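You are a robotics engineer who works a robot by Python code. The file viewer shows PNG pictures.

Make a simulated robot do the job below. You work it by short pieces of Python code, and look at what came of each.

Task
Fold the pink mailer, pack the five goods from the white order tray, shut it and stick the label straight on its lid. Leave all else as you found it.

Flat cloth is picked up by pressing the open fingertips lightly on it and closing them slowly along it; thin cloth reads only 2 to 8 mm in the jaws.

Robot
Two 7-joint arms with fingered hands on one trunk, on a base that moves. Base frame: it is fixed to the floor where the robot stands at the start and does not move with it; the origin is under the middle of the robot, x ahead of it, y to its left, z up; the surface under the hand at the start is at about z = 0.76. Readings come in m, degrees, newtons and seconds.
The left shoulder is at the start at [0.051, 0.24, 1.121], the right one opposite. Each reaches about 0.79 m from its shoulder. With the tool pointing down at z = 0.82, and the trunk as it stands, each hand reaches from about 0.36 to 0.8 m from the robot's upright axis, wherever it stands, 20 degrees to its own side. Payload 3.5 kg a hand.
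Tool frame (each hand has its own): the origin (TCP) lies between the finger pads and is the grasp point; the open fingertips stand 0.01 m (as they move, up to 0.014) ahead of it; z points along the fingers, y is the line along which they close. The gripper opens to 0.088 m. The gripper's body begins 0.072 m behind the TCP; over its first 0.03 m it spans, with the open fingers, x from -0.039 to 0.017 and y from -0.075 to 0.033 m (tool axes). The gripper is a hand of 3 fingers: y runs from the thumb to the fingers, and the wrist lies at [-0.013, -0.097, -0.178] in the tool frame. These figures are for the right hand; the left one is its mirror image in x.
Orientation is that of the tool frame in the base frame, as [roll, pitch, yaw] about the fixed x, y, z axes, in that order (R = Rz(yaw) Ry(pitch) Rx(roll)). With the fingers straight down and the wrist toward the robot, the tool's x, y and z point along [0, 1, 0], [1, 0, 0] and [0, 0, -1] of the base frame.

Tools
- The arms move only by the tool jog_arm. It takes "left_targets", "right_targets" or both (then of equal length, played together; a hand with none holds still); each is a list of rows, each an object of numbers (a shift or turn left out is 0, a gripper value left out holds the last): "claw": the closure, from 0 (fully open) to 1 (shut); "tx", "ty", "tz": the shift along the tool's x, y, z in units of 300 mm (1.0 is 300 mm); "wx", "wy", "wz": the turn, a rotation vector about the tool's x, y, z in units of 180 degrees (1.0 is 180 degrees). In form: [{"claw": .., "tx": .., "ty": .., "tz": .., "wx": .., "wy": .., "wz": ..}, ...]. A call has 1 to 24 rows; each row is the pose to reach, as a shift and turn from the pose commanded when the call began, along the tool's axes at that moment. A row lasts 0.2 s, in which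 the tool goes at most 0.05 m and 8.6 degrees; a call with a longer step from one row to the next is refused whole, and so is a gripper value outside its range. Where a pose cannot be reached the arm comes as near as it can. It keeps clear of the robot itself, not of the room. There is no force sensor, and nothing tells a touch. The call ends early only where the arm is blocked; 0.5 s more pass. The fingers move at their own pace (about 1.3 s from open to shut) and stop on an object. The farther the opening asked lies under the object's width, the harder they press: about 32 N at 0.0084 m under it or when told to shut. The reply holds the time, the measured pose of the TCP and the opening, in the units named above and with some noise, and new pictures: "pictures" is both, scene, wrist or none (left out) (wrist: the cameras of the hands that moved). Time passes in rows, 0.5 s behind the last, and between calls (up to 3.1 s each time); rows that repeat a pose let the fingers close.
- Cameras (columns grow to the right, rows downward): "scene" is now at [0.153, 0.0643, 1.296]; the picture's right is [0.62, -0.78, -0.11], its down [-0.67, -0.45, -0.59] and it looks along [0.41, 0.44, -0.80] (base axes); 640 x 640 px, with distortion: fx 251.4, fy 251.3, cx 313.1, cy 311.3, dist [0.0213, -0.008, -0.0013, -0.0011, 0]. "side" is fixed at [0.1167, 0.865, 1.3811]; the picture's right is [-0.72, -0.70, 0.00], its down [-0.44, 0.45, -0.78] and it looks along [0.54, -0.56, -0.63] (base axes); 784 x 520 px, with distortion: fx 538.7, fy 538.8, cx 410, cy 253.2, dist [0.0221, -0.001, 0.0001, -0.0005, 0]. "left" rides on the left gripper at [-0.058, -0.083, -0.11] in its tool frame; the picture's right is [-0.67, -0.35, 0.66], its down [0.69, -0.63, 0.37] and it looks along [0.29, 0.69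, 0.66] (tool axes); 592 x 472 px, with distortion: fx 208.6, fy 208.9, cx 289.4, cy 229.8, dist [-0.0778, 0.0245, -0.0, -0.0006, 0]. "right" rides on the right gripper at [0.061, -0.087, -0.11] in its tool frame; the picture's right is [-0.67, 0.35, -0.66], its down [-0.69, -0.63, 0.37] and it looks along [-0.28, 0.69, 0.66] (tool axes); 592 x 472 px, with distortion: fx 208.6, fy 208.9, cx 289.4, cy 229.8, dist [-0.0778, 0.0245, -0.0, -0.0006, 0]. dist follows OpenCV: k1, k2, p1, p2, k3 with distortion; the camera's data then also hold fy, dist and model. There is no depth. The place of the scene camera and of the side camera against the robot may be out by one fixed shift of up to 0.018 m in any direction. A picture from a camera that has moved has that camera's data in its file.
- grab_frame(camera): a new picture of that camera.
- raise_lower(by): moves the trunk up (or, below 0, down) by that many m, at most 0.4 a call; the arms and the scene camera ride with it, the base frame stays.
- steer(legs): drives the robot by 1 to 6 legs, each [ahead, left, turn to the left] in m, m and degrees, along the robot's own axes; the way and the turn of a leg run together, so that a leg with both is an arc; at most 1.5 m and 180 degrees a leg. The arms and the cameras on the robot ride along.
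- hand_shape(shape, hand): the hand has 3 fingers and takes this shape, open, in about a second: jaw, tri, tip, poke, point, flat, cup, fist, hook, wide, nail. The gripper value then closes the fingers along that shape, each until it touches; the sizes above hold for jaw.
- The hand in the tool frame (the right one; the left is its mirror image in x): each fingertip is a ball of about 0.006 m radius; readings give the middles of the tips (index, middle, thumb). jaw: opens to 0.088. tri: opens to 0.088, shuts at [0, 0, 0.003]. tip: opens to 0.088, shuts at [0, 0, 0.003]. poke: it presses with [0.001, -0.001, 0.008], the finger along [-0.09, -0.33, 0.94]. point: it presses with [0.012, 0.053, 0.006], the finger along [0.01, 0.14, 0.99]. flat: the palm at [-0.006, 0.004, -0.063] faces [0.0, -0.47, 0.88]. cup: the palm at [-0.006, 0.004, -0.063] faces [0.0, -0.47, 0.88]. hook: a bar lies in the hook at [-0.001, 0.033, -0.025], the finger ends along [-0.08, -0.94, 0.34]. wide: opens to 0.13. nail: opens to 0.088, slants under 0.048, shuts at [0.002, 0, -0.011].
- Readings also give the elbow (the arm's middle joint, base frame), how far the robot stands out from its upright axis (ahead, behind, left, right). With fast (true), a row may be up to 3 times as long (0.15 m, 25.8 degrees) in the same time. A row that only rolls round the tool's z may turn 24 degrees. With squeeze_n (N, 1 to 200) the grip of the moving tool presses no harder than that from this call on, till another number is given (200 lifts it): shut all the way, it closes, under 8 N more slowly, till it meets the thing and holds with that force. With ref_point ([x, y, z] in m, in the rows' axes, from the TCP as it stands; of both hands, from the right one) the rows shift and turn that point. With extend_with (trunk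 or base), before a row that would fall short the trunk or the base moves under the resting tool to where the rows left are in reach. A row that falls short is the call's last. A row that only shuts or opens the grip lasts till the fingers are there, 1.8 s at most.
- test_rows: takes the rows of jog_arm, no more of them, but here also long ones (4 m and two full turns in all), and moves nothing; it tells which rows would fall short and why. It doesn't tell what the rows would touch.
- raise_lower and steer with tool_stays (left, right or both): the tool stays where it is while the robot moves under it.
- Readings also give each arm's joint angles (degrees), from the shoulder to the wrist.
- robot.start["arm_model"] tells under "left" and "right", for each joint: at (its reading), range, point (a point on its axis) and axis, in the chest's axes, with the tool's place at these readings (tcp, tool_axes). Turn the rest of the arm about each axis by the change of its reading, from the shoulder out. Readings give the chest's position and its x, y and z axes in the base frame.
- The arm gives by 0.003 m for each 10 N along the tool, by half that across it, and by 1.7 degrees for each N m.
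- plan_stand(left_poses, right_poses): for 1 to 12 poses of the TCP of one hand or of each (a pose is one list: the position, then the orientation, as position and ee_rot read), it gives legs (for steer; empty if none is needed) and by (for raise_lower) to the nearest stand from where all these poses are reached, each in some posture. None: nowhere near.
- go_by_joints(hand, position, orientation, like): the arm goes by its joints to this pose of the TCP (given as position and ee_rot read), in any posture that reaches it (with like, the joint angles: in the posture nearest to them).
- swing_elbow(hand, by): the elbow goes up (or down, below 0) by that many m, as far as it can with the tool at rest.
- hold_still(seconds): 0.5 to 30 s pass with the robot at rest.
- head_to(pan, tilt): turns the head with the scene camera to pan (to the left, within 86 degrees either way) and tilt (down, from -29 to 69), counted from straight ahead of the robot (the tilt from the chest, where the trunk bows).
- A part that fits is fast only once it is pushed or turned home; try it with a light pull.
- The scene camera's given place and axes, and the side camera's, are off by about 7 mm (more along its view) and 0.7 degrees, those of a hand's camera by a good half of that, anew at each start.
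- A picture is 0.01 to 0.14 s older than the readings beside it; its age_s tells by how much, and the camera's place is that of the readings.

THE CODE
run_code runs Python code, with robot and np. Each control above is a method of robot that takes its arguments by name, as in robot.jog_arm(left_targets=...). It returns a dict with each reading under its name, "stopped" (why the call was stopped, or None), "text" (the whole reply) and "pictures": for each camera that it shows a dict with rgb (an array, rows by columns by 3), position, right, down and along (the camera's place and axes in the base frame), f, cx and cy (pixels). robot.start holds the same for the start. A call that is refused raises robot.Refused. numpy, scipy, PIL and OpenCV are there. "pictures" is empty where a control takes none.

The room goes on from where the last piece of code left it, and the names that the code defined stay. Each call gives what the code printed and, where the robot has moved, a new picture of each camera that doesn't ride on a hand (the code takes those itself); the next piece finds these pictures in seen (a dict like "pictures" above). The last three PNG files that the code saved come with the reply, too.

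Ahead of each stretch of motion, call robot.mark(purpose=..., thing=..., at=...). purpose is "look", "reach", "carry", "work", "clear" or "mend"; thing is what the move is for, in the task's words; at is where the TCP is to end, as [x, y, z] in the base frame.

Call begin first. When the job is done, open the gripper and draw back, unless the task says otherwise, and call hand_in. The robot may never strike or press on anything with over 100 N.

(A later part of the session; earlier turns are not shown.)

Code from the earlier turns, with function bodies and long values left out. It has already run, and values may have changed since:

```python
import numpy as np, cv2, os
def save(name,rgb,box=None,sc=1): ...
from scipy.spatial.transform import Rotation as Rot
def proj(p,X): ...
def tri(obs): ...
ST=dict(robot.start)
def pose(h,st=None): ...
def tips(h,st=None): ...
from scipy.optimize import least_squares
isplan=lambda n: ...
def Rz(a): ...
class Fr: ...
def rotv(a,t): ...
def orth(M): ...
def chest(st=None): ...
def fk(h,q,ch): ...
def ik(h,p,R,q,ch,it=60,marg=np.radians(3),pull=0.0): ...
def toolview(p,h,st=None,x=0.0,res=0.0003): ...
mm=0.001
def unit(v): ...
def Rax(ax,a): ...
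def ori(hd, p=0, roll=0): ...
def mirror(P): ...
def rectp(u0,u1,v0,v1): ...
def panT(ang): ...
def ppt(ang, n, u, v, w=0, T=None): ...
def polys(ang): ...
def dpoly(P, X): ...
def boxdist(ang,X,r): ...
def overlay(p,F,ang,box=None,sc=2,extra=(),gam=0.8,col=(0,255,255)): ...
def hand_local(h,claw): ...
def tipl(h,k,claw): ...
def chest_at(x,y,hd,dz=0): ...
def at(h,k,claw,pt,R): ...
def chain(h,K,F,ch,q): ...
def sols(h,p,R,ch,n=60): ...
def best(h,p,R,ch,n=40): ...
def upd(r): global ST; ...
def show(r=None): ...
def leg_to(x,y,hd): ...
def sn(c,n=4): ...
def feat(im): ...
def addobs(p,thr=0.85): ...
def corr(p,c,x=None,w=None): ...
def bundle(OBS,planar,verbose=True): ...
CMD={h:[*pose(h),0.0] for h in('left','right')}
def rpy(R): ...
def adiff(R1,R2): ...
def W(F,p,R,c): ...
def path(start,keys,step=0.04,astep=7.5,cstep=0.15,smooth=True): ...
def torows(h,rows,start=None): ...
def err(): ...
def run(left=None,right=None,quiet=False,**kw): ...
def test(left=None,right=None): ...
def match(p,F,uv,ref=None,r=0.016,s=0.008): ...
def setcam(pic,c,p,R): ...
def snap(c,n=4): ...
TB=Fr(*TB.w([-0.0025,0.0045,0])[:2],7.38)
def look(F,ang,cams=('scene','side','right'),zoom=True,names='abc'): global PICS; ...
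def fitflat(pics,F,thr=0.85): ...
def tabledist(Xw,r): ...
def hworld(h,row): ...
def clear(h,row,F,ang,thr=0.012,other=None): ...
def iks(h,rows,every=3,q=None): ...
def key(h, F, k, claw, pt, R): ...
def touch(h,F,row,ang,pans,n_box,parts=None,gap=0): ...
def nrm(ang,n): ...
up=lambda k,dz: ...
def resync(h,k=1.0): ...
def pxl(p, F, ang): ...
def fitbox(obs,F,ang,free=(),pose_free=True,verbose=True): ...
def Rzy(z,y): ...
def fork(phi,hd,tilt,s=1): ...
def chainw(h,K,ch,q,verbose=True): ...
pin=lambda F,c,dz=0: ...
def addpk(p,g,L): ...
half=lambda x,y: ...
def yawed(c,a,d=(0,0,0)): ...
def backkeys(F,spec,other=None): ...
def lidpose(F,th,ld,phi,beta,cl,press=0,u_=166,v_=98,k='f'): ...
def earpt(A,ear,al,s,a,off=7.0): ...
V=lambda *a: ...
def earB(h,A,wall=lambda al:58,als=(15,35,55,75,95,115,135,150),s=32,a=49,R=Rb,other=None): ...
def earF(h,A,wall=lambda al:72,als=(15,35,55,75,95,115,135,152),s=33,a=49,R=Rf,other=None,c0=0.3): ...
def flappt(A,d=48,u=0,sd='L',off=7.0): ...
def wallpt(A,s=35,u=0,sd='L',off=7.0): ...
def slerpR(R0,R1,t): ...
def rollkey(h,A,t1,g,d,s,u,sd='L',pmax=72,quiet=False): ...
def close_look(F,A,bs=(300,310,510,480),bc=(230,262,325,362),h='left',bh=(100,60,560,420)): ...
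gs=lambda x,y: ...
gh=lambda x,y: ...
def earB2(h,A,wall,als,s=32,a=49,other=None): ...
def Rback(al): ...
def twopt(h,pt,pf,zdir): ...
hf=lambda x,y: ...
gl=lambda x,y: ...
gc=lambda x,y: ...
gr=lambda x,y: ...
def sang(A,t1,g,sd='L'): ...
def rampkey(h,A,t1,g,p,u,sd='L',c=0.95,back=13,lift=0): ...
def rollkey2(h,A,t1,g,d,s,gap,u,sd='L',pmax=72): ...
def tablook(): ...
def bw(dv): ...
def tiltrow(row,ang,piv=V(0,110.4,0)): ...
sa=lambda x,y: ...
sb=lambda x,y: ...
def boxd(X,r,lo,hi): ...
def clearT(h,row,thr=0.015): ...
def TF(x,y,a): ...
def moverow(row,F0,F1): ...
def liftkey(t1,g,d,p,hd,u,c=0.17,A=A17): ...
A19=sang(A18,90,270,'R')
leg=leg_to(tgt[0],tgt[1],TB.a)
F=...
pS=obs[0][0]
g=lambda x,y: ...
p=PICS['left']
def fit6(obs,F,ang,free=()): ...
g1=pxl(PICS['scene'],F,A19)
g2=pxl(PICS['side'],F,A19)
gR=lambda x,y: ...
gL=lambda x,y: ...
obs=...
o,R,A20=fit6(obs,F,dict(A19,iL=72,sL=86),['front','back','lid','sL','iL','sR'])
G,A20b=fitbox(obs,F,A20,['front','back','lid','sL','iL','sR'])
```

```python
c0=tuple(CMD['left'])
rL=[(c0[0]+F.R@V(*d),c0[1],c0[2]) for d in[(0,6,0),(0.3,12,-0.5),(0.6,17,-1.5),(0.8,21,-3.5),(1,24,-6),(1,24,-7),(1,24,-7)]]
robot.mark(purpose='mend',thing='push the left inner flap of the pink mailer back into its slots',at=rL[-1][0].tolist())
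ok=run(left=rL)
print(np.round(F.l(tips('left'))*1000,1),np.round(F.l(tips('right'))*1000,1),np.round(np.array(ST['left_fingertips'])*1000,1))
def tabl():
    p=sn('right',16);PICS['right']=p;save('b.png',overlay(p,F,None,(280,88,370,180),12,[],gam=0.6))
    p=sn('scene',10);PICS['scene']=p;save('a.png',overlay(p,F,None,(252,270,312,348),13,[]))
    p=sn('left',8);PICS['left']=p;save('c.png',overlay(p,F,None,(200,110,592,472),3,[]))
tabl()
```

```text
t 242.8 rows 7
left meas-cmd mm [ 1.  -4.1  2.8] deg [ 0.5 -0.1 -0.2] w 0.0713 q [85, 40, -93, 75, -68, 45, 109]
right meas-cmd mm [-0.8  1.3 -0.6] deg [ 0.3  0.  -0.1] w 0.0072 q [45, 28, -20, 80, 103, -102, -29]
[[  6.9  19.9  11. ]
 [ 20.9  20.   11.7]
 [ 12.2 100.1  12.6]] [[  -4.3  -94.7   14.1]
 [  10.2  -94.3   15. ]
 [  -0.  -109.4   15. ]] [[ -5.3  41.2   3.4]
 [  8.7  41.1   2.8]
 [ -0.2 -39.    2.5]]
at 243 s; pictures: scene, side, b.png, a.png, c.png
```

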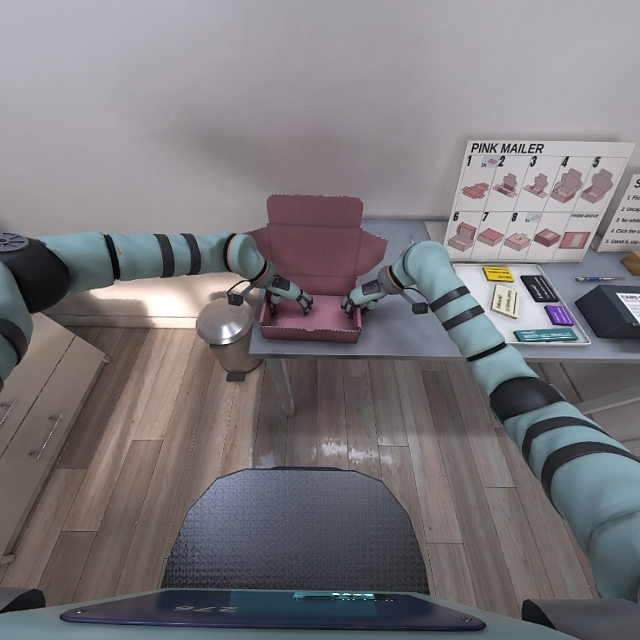

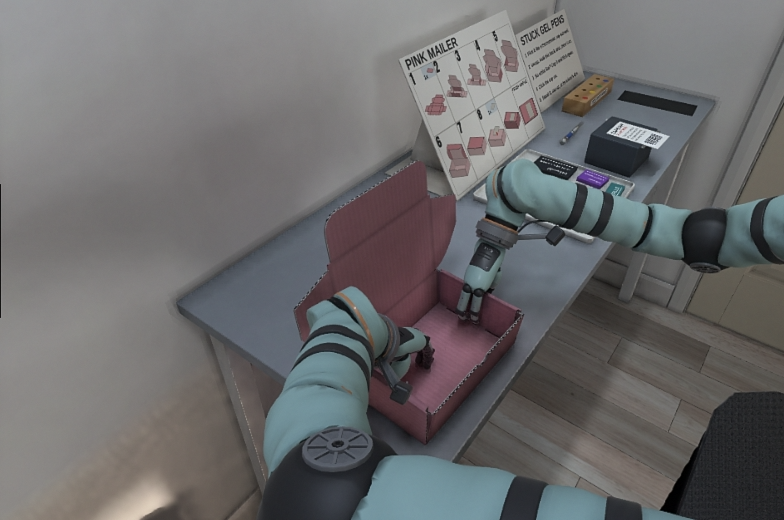

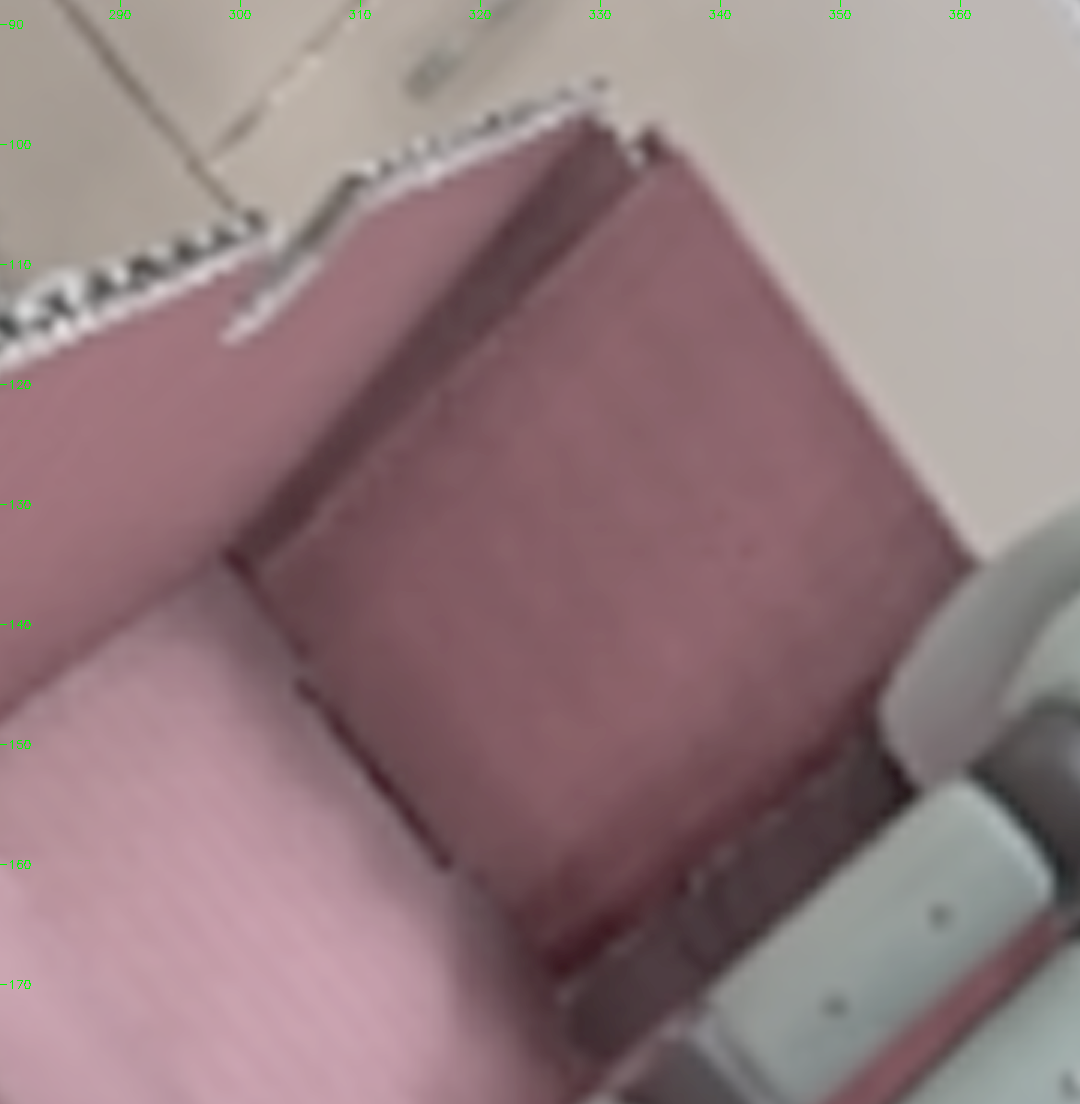

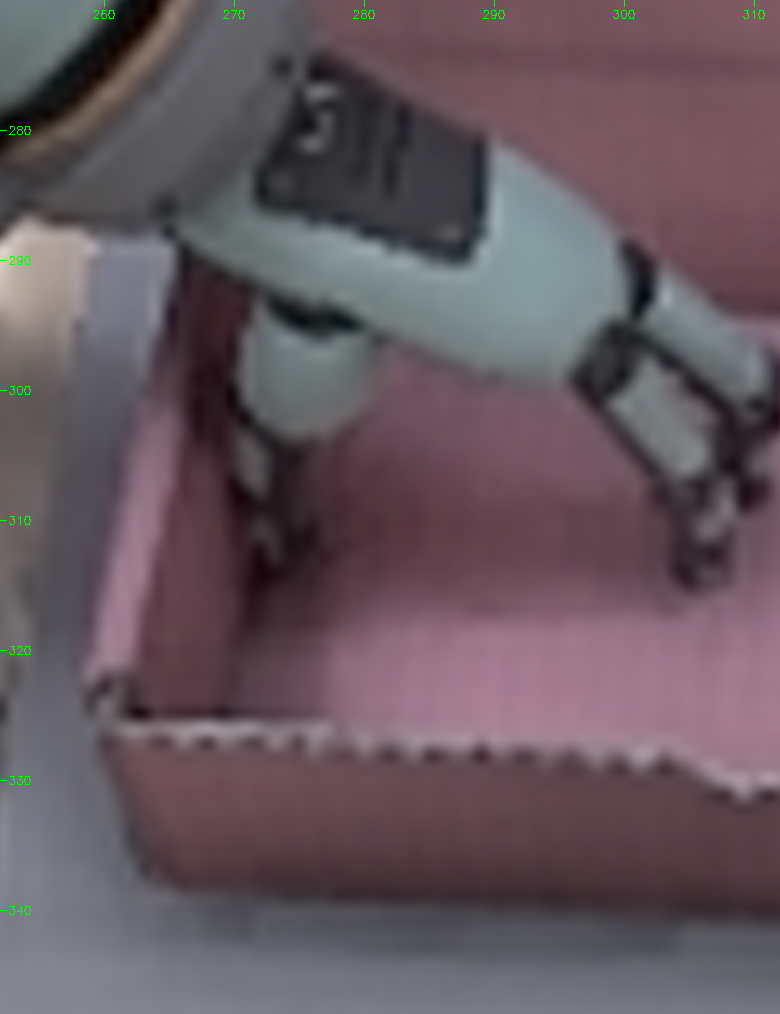

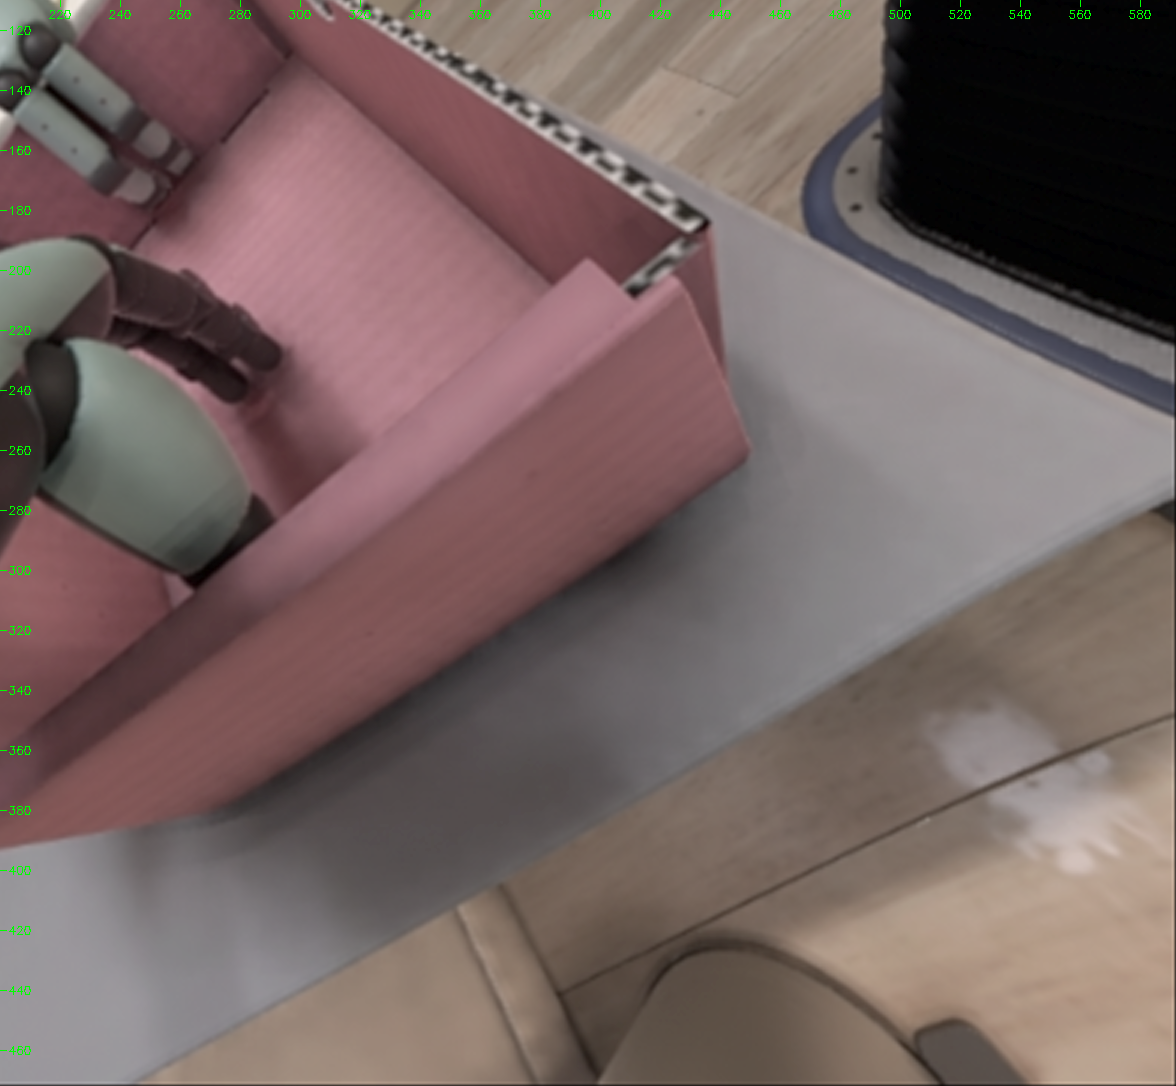

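```python
c0=tuple(CMD['left'])
rL=[(c0[0]+F.R@V(*d),c0[1],c0[2]) for d in[(0,-4,0),(0,-9,1.5),(0,-15,4),(0,-19,6)]]
robot.mark(purpose='clear',thing='left inner flap of the pink mailer',at=rL[-1][0].tolist())
ok=run(left=rL)
print(np.round(F.l(tips('left'))*1000,1),np.round(F.l(tips('right'))*1000,1))
tabl()
```

```text
t 244.1 rows 4
left meas-cmd mm [0.7 0.9 1.3] deg [ 0.1 -0.1 -0.1] w 0.0692 q [86, 38, -93, 74, -69, 45, 111]
right meas-cmd mm [-0.5 -0.8 -0.2] deg [-0.2 -0.  -0.2] w 0.0072 q [45, 28, -20, 80, 103, -102, -29]
[[ 7.3  5.9 15.8]
 [21.3  6.  16.4]
 [12.2 94.9 19.3]] [[  -5.   -97.6   14.7]
 [  12.   -97.9   17.1]
 [  -0.2 -113.6   15.9]]
at 244 s; pictures: scene, side, b.png, a.png, c.png
```

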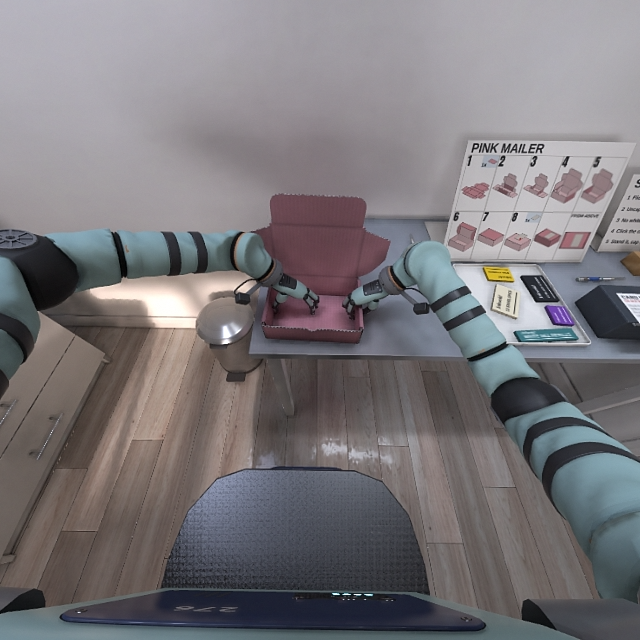

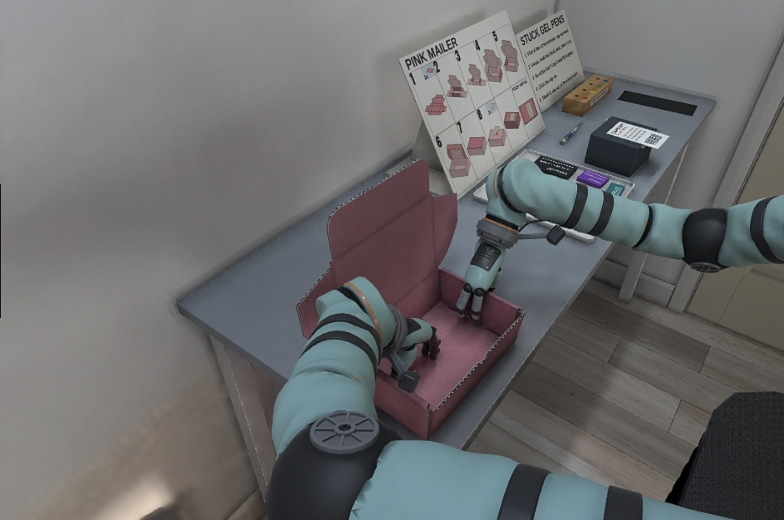

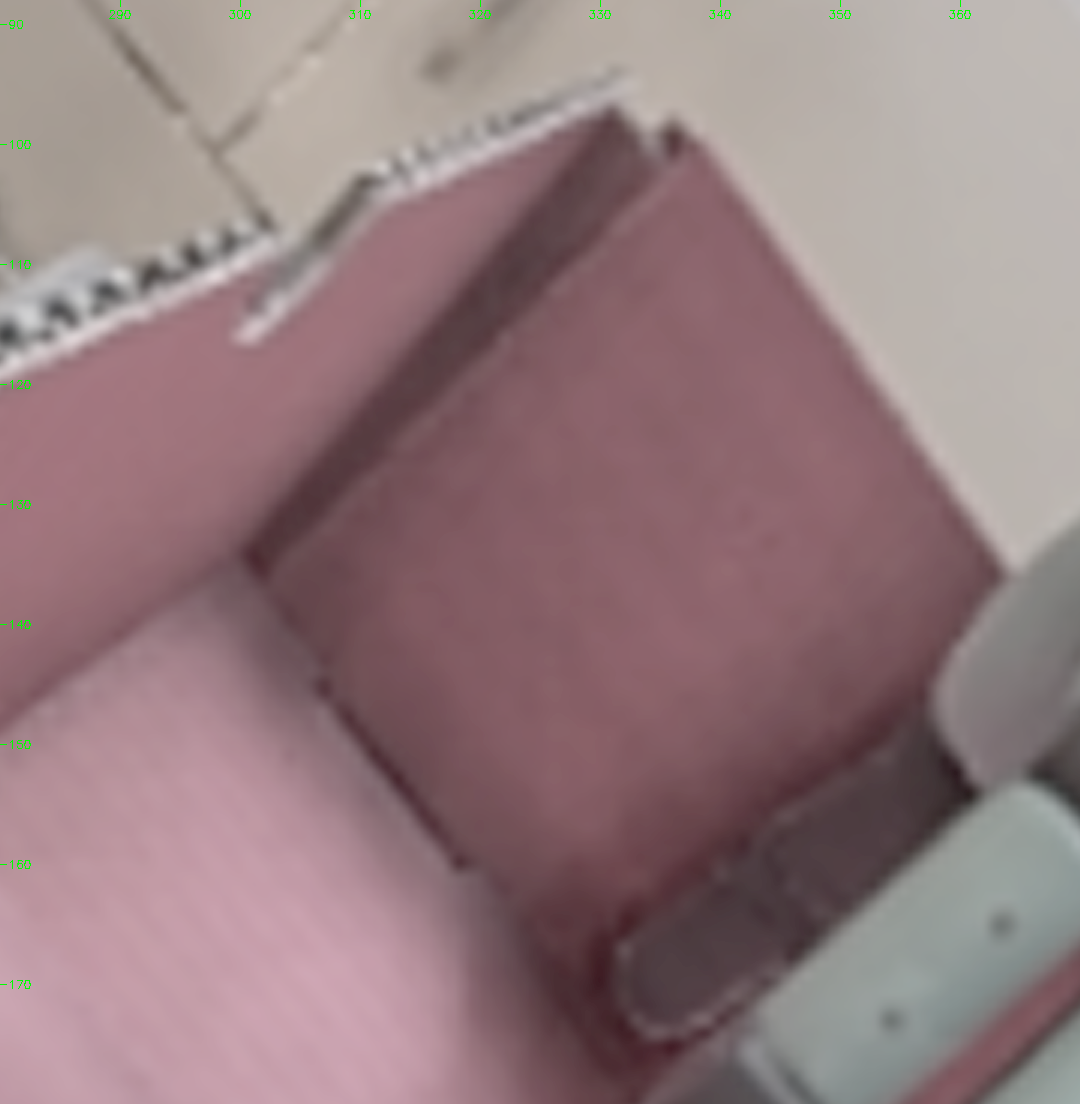

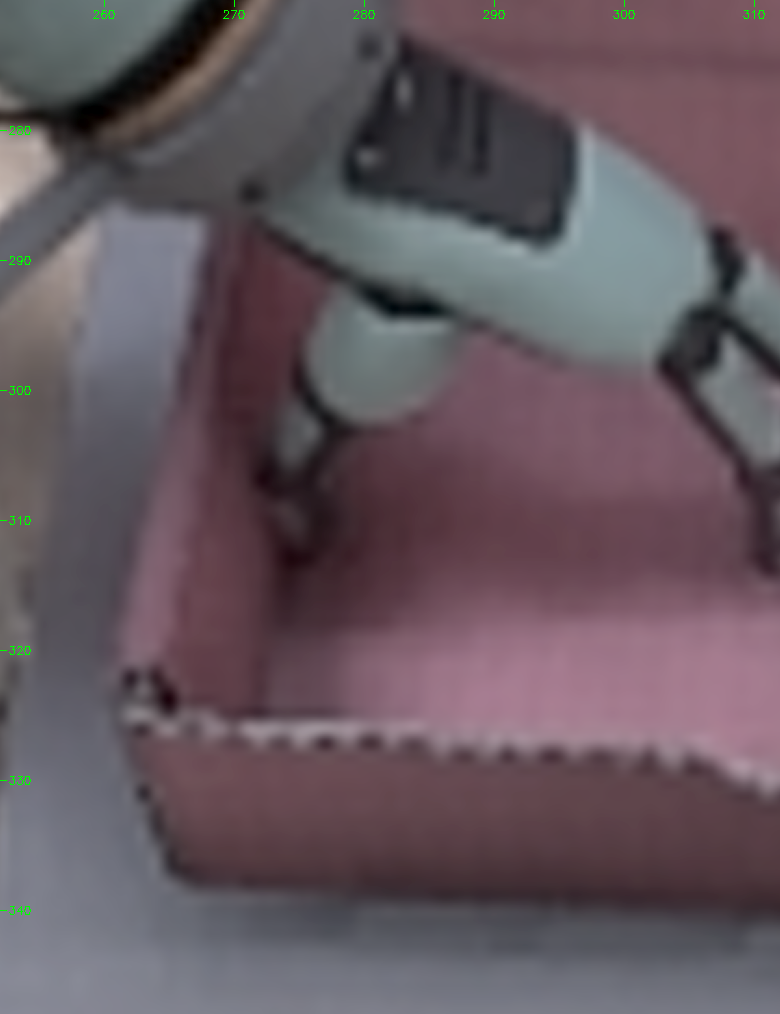

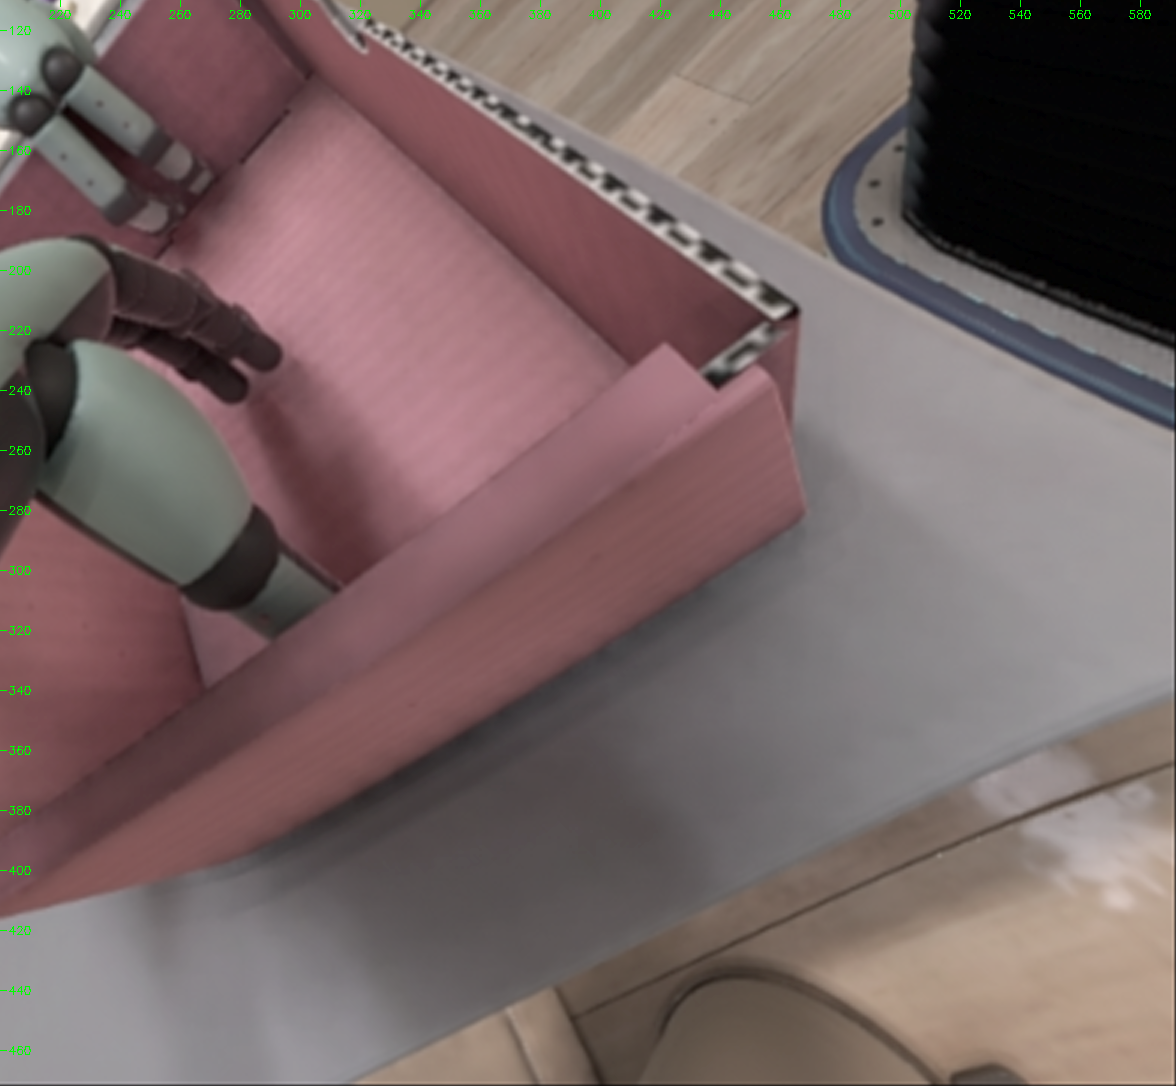

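```python
print(np.round(np.array(ST['left_fingertips'])*1000,1))
c0=tuple(CMD['left'])
ok=run(left=[(c0[0]+F.R@V(0,-9,1),c0[1],c0[2])])
def steer(leg,**kw):
    x0,y0,h0=ST['robot x, y, heading'];P0={h:pose(h) for h in('left','right')}
    r=upd(robot.steer(legs=[leg],**kw));print(r['stopped'],ST['robot x, y, heading'])
    x1,y1,h1=ST['robot x, y, heading'];Rr=Rz(h1-h0)
    mv=lambda p:Rr@(p-[x0,y0,0])+[x1,y1,0]
    for h in('left','right'):
        if kw.get('tool_stays') not in(h,'both'): CMD[h][0]=mv(CMD[h][0]);CMD[h][1]=Rr@CMD[h][1]
    err();return mv,h1-h0
robot.mark(purpose='carry',thing='pink mailer, beside the order tray',at=(CMD['right'][0]+TB.R@V(15,-188,0)).tolist())
mv,dh=steer(leg)
o_=mv(G.o);F=Fr(o_[0],o_[1],G.a+dh)
print(np.round(TB.l(F.o)*1000),np.round(F.l(tips('left'))*1000,1),np.round(F.l(tips('right'))*1000,1))
A20=dict(A19,front=84.5,back=82.5,lid=2.5)
look(F,A20,['scene','side'],names='ac')
p=sn('right',16);PICS['right']=p;save('b.png',overlay(p,F,None,(280,88,370,180),12,[],gam=0.6))
```

```text
[[ -5.3  41.2   3.4]
 [  8.7  41.1   2.8]
 [ -0.6 -47.8   0.1]]
t 244.8 rows 1
left meas-cmd mm [-0.2 -0.3  1. ] deg [ 0.1  0.  -0.1] w 0.0698 q [86, 37, -93, 74, -69, 45, 112]
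right meas-cmd mm [-0.5 -1.  -0.1] deg [-0.2 -0.  -0.2] w 0.0072 q [45, 28, -20, 80, 103, -102, -29]
None [-0.0449, 0.2268, 7.6]
left meas-cmd mm [ 2.2 -4.6  1. ] deg [ 0.   0.  -0.4] w 0.0699 q [86, 37, -93, 74, -69, 45, 112]
right meas-cmd mm [ 1.1 -4.6 -1.3] deg [-0.2 -0.  -0.5] w 0.0077 q [45, 28, -20, 80, 103, -102, -29]
[ 119. -330.    0.] [[  2.8 -11.2  16.6]
 [ 16.8 -10.5  17.2]
 [  5.3  72.   18. ]] [[  -4.6 -104.5   13.6]
 [   8.8 -103.8   15.8]
 [   0.8 -120.3   14.8]]
at 247 s; pictures: scene, side, a.png, c.png, b.png
```

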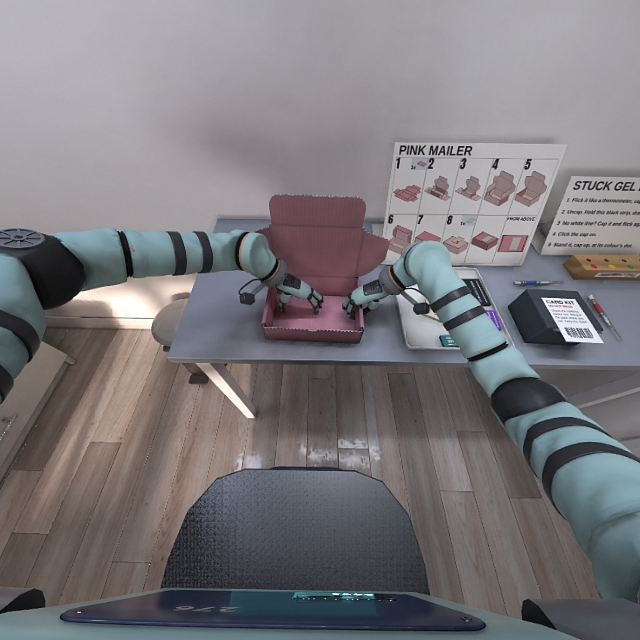

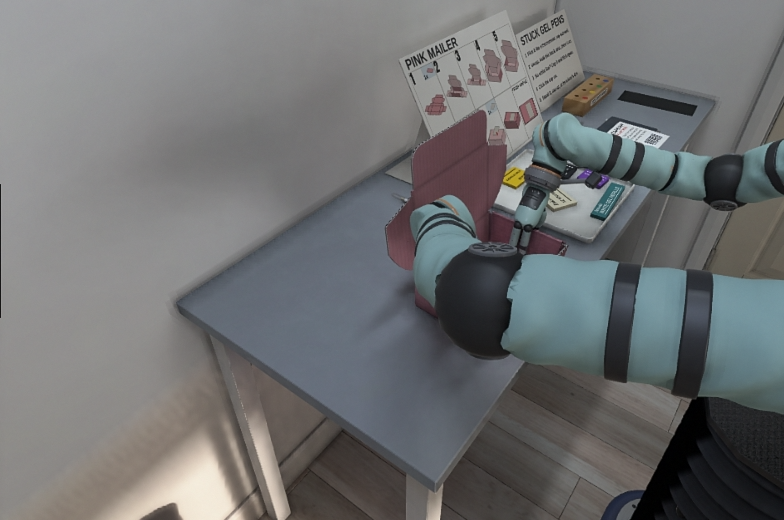

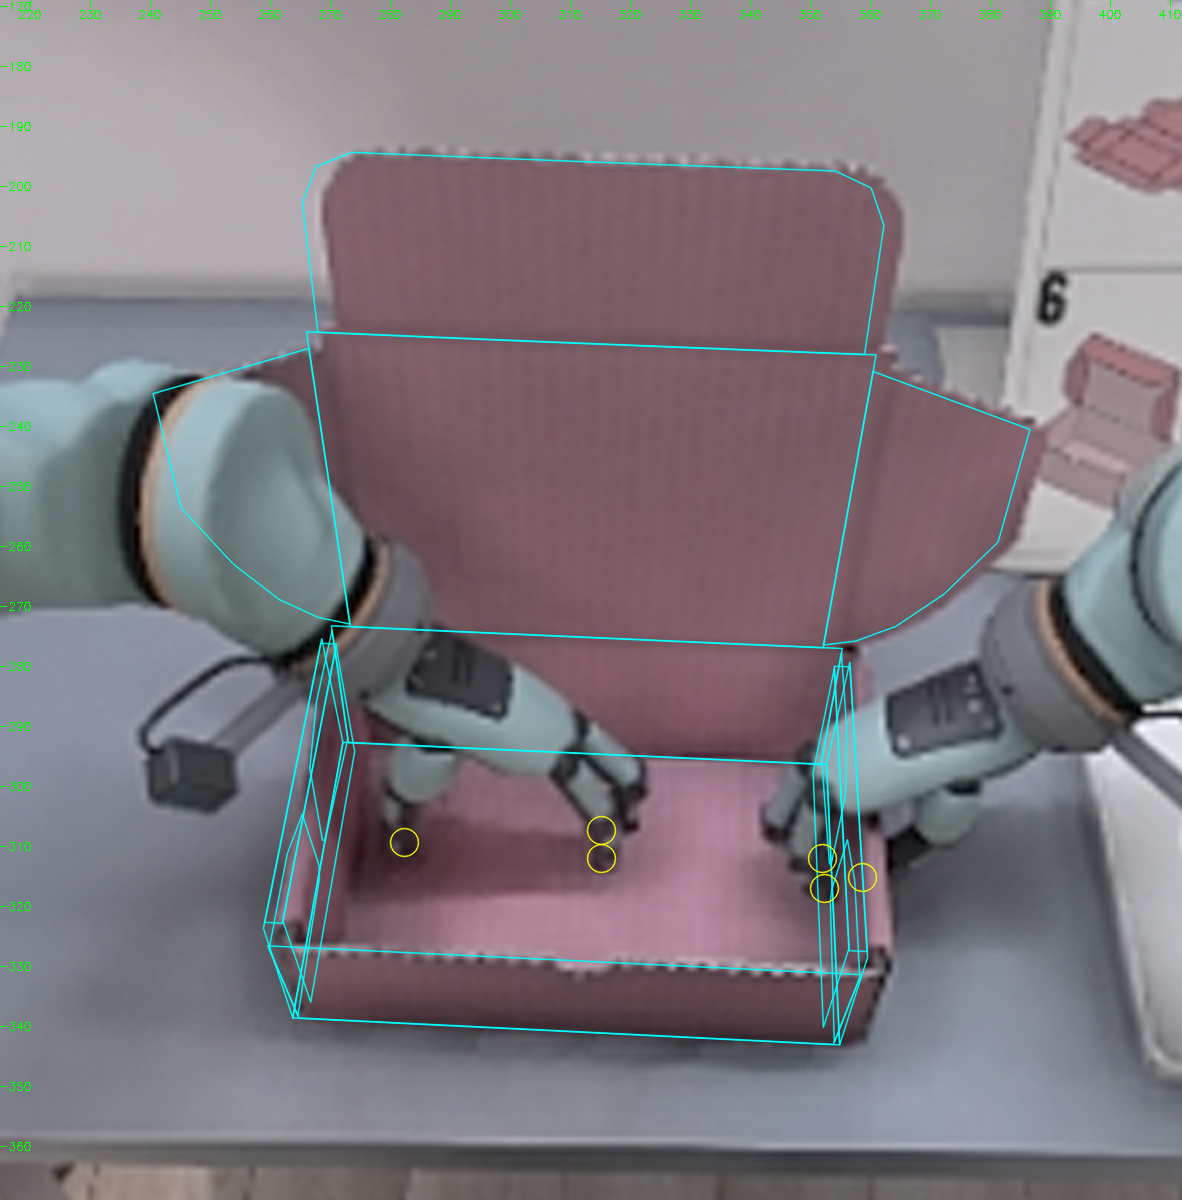

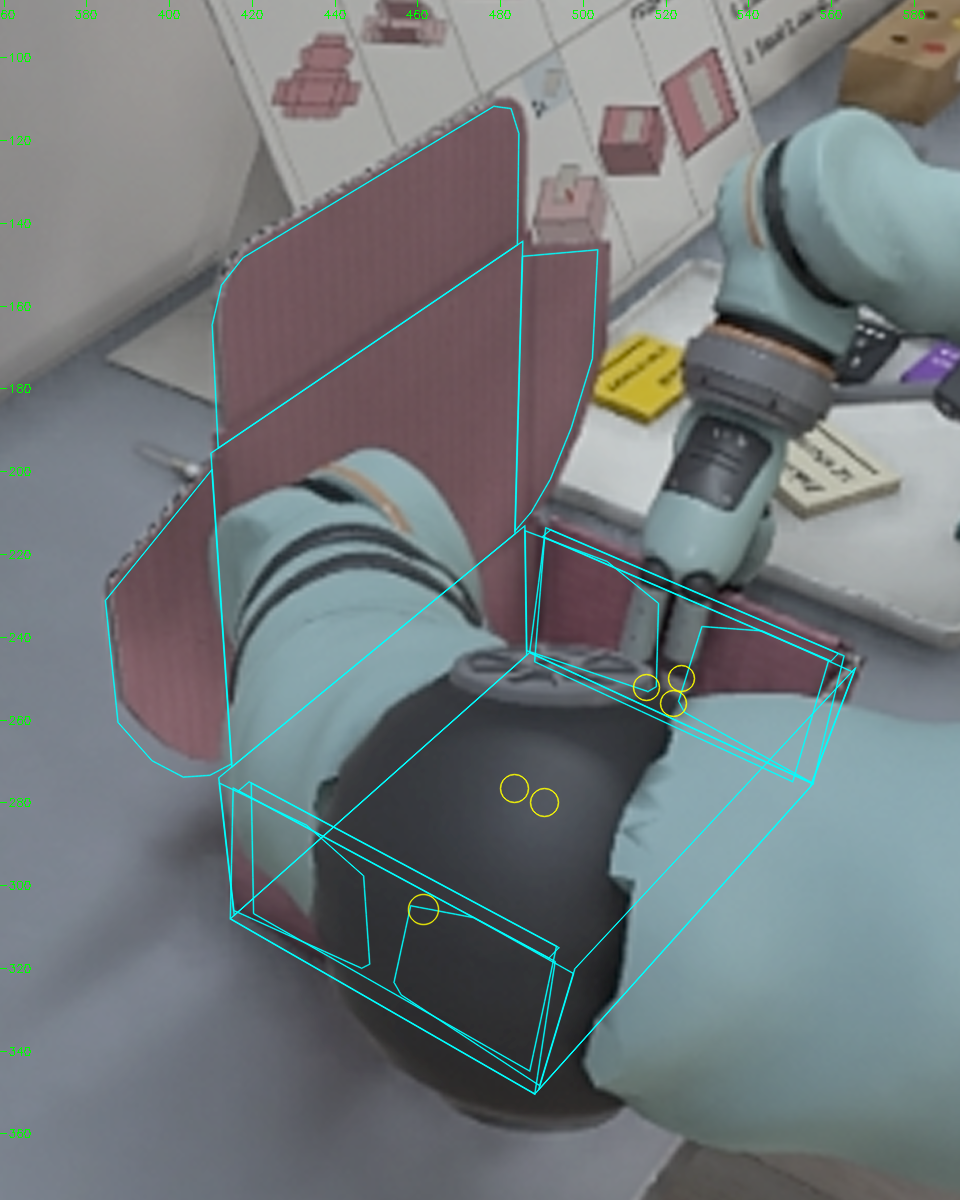

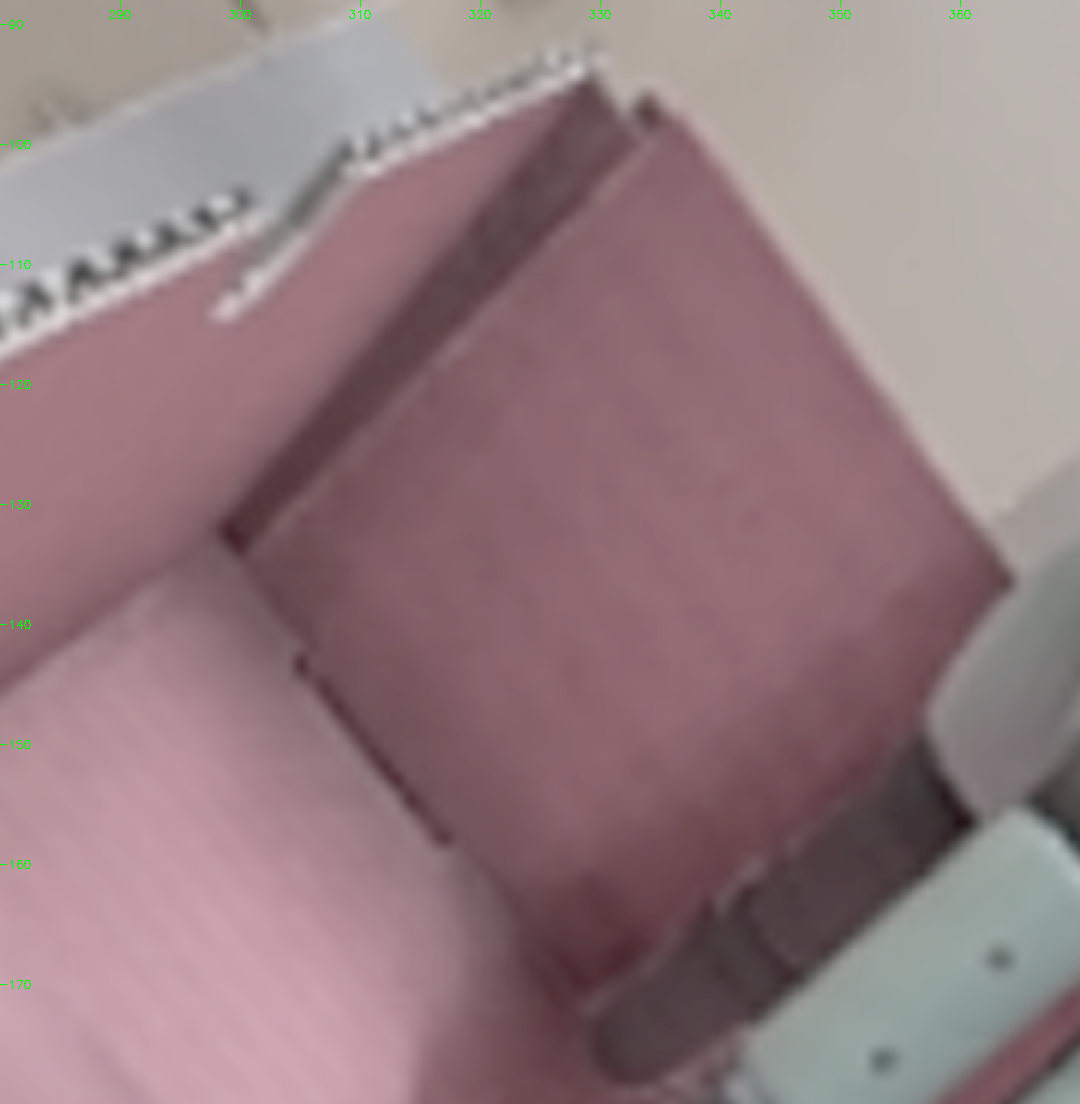

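```python
for h in('left','right'):
    CMD[h][0]=CMD[h][0]+V(1.8,-4.0,0);CMD[h][1]=Rz(-0.35)@CMD[h][1]
g1=pxl(PICS['scene'],F,A20);g2=pxl(PICS['side'],F,A20)
obs=addpk(PICS['scene'],g1,[((866,1040),'floor',(-70.5,-109.5,-1)),((310,1016),'floor',(-70.5,109.5,-1)),((886,970),'front',(-138.5,-107)),((290,946),'front',(-138.5,107)),((1052,430),'wR',(248,-158.5)),((896,347),'lid',(275.5,-99)),((322,324),'lid',(275.5,99)),((858,648),'back',(138.5,-107))])
obs+=addpk(PICS['side'],g2,[((864,660),'front',(-138.5,-107)),((531,516),'back',(138.5,-107)),((611,241),'wR',(248,-158.5)),((108,592),'wL',(248,158.5))])
F,A20=fitbox(obs,F,A20,['front','back','lid']);B14=F
pside=PICS['side'];BRD=[]
for a,b in [((470,141),(400,58)),((439,262),(456,199)),((582,263),(546,129)),((634,144),(506,11))]:
    P,res=tri([(pS,np.array(a,float)),(pside,np.array(b,float))]);BRD.append(TB.l(P));print(np.round(TB.l(P)*1000),res)
def clearB(h,row,thr=0.03):
    X,r,nm=hworld(h,row);L=TB.l(X);o=BRD[1];e1=unit(BRD[2]-o);e2=BRD[0]-o;e2=e2-e1*(e2@e1);H=np.linalg.norm(e2);e2=e2/H
    Y=np.c_[(L-o)@e1,(L-o)@e2,(L-o)@np.cross(e1,e2)];d=boxd(Y,r,np.array([0,0,-0.002]),np.array([np.linalg.norm(BRD[2]-o),H,0.002]));i=d.argmin()
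    return '%s/board %.0f'%(nm[i],d[i]*1000) if d[i]<thr else ''
def wingR(al,sg): return fork(np.interp(al,[0,75],[96,90]),sg*np.interp(al,[0,60,110],[72,78,88]),np.interp(al,[0,90],[18,14]))
def wingkeys(h,A,als,x=68,a=47,other=None,c0=0.4):
    sg=1 if h=='right' else -1;w='wR' if sg>0 else 'wL';ks=[]
    for al in als:
        R=wingR(al,sg);a2=dict(A,lid=A['lid']+np.interp(al,[0,15,45,100,140],[0,5,9,8,3]));a2[w]=al
        pt=ppt(a2,w,138.5+x,-sg*(99+a),-7)
        n=-nrm(a2,'lid');d=np.dot(pt-ppt(a2,'lid',200,0),n)
        gap=(d*1000+np.interp(al,[90,141],[22,7]))/abs(np.dot(R[:,1],n))
        c=float(np.clip((100-gap)/87,0.25,1))
        if al<=95:c=0.25
        ks.append(key(h,F,'t',c,pt,R)+(0.016,))
        print(al,np.round(pt*1000),round(c,2),clear(h,ks[-1],F,a2,0.008,other=other),clearB(h,ks[-1]))
    return ks
holdL=W(F,V(2,40,3.0),ori(-88,0),0.2)
print('hold',clear('left',holdL,F,A20,0.02),np.round(F.l(CMD['left'][0])*1000),np.round(F.l(CMD['right'][0])*1000))
kW=wingkeys('right',A20,(15,35,55,75,95,115,130,141),other=holdL)
c0=tuple(CMD['right']);Rw0=wingR(0,1);Rc=F.R.T@c0[1]
pt0=ppt(A20,'wR',138.5+68,-(99+48),-16)
kR=[W(F,V(1,-108,55),Rc,0.62),W(F,V(1,-112,98),slerpR(Rc,Rw0,0.06),0.58),key('right',F,'t',0.45,V(12,-190,125),slerpR(Rc,Rw0,0.45)),key('right',F,'t',0.3,V(55,-205,136),slerpR(Rc,Rw0,0.8)),key('right',F,'t',0.25,pt0+V(3,-38,0),Rw0),key('right',F,'t',0.25,pt0,Rw0)+(0.025,)]
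r0=[(c0[0],c0[1],0.66)]
rR=r0+path(r0[0],kR,step=0.035)
for i,r in enumerate(rR): print('R',i,np.round(F.l(r[0])*1000),round(r[2],2),clear('right',r,F,A20,0.012,other=holdL),clearB('right',r),clearT('right',r))
rW=path(rR[-1],kW)
q=iks('right',rR+rW,3)
t=test(right=rR+rW)
```

```text
pose [ 121.1 -337. ] -2.2 {'front': 83.0, 'back': 83.4, 'lid': 1.1} res [1.5, 0.3, 0.9, 0.4, 0.7, 0.7, 1.0, 0.2, 0.4, 0.2, 2.1, 1.6]
[ 463. -538.  259.] [[0.1, -0.3], [0.0, 0.3]]
[ 311. -532.   -1.] [[0.5, -1.1], [0.5, 1.5]]
[ 312. -963.   -7.] [[-0.3, 0.3], [-0.1, -0.4]]
[ 457. -945.  259.] [[-0.2, 0.2], [0.0, -0.2]]
hold idx/floor -7, mid/floor -6, thb/floor -6, flange/tL 19, flange/iL 19, thb/iL 15, idx/table -5, mid/table -6, thb/table -4 [ 4. 38. 19.] [  -0. -107.   17.]
15 [  73. -146.  137.] 0.25 thb/wR -0 
35 [  55. -142.  136.] 0.25 thb/wR -0 
55 [  40. -132.  134.] 0.25 thb/wR -0 
75 [  31. -118.  134.] 0.25 thb/wR 0 
95 [  28. -102.  134.] 0.25 thb/wR 0 
115 [ 32. -85. 136.] 0.46 idx/lid 7, mid/lid 8, thb/wR 0 
130 [ 39. -74. 137.] 0.57 idx/lid 3, mid/lid 3, idx/wR 7, thb/wR 0 
141 [ 46. -67. 138.] 0.67 idx/lid -1, mid/lid 0, idx/wR 6, thb/wR -0 
R 0 [  -0. -107.   17.] 0.66 idx/floor 8, mid/floor 7, palm/sR 11, thb/sR 7, palm/tR 8, thb/tR 7, idx/iR 10, mid/iR 11, palm/iR 8, idx/table 10, mid/table 9, thb/table 8  
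R 1 [   1. -108.   51.] 0.62 idx/iR 10, mid/iR 11  
R 2 [   1. -110.   89.] 0.59   
R 3 [   1. -115.  105.] 0.57   
R 4 [   4. -123.  115.] 0.54   
R 5 [   8. -133.  123.] 0.52   
R 6 [  14. -145.  129.] 0.5   
R 7 [  20. -156.  133.] 0.48   
R 8 [  27. -166.  137.] 0.46   
R 9 [  34. -173.  140.] 0.44 mid/wR 8  
R 10 [  42. -180.  143.] 0.41 mid/wR 8  
R 11 [  52. -188.  145.] 0.38 idx/wR 10, mid/wR 10  
R 12 [  62. -194.  148.] 0.36   
R 13 [  74. -199.  149.] 0.33   
R 14 [  87. -202.  150.] 0.3   
R 15 [ 103. -203.  149.] 0.28   
R 16 [ 124. -202.  146.] 0.26   
R 17 [ 139. -198.  143.] 0.25   
R 18 [ 141. -187.  143.] 0.25   
R 19 [ 138. -158.  143.] 0.25 thb/wR 6  
  ik 0 0.1 [45, 27, -20, 80, 103, -102, -30]
  ik 3 0.0 [48, 34, -17, 87, 114, -103, -14]
  ik 6 0.0 [42, 36, -8, 87, 117, -96, -7]
  ik 9 0.0 [37, 35, -1, 85, 117, -86, -2]
  ik 12 0.0 [34, 33, 5, 83, 113, -75, 6]
  ik 15 0.0 [34, 28, 7, 81, 104, -61, 15]
  ik 18 0.0 [35, 23, 6, 79, 89, -46, 28]
  ik 21 0.0 [30, 21, 3, 89, 81, -46, 38]
  ik 24 0.0 [26, 21, 1, 95, 82, -50, 46]
  ik 27 0.0 [29, 20, -3, 93, 87, -53, 46]
  ik 29 0.0 [31, 18, -4, 91, 85, -53, 48]
every row is in reach
right fingertips at the last pose, as now bent (base frame): [[0.565, 0.217, 0.903], [0.566, 0.212, 0.891], [0.55, 0.213, 0.899]]
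at 247 s; pictures: scene, side
```

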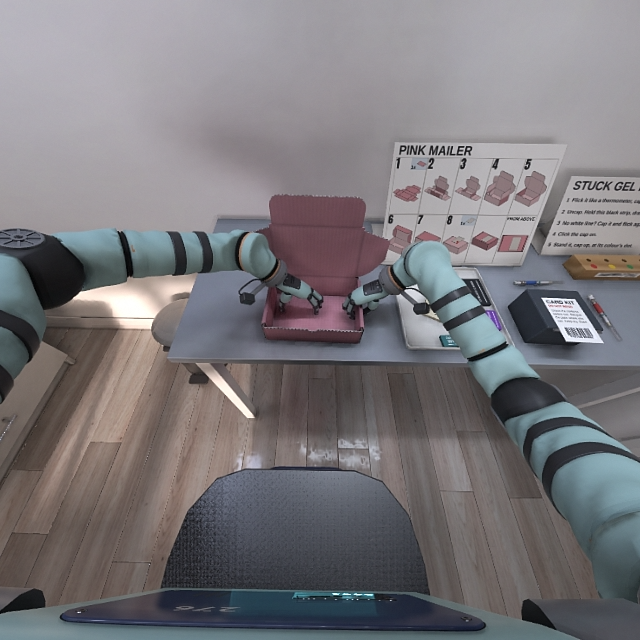

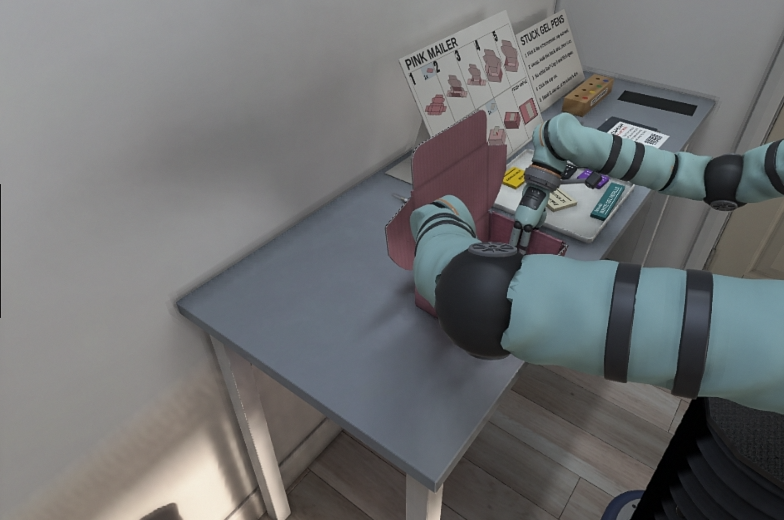

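```python
c0=tuple(CMD['right'])
rL=[up(holdL,0.008),holdL]
rR=[c0,c0,up(c0,-0.002),up(c0,-0.0045),up(c0,-0.0045),(c0[0]+F.R@V(0,1,-2),c0[1],0.85),(c0[0]+F.R@V(0,1,0),c0[1],0.66)]
robot.mark(purpose='work',thing='seat the right inner flap of the pink mailer (left hand holds the floor)',at=rR[-1][0].tolist())
ok=run(left=rL,right=rR)
print(np.round(F.l(tips('left'))*1000,1),np.round(F.l(tips('right'))*1000,1))
p=sn('left',16);PICS['left']=p;save('a.png',overlay(p,F,None,(240,95,335,200),11,[],gam=0.6))
p=sn('right',16);PICS['right']=p;save('b.png',overlay(p,F,None,(280,88,370,180),12,[],gam=0.6))
```

```text
t 249.6 rows 7
left meas-cmd mm [ 2.2 -1.4  8.4] deg [-0.3 -0.3  0.4] w 0.0718 q [85, 36, -92, 72, -68, 44, 111]
right meas-cmd mm [-1.3 -2.2  0.5] deg [-0.2 -0.   0.1] w 0.0363 q [45, 28, -20, 80, 103, -102, -29]
[[ 1.5 -0.4  7.9]
 [14.5 -2.3  8.9]
 [ 2.8 78.5  8.3]] [[  -7.8  -83.4   16.2]
 [   6.1  -82.    15.8]
 [  -0.7 -129.7   16.1]]
at 250 s; pictures: scene, side, a.png, b.png
```

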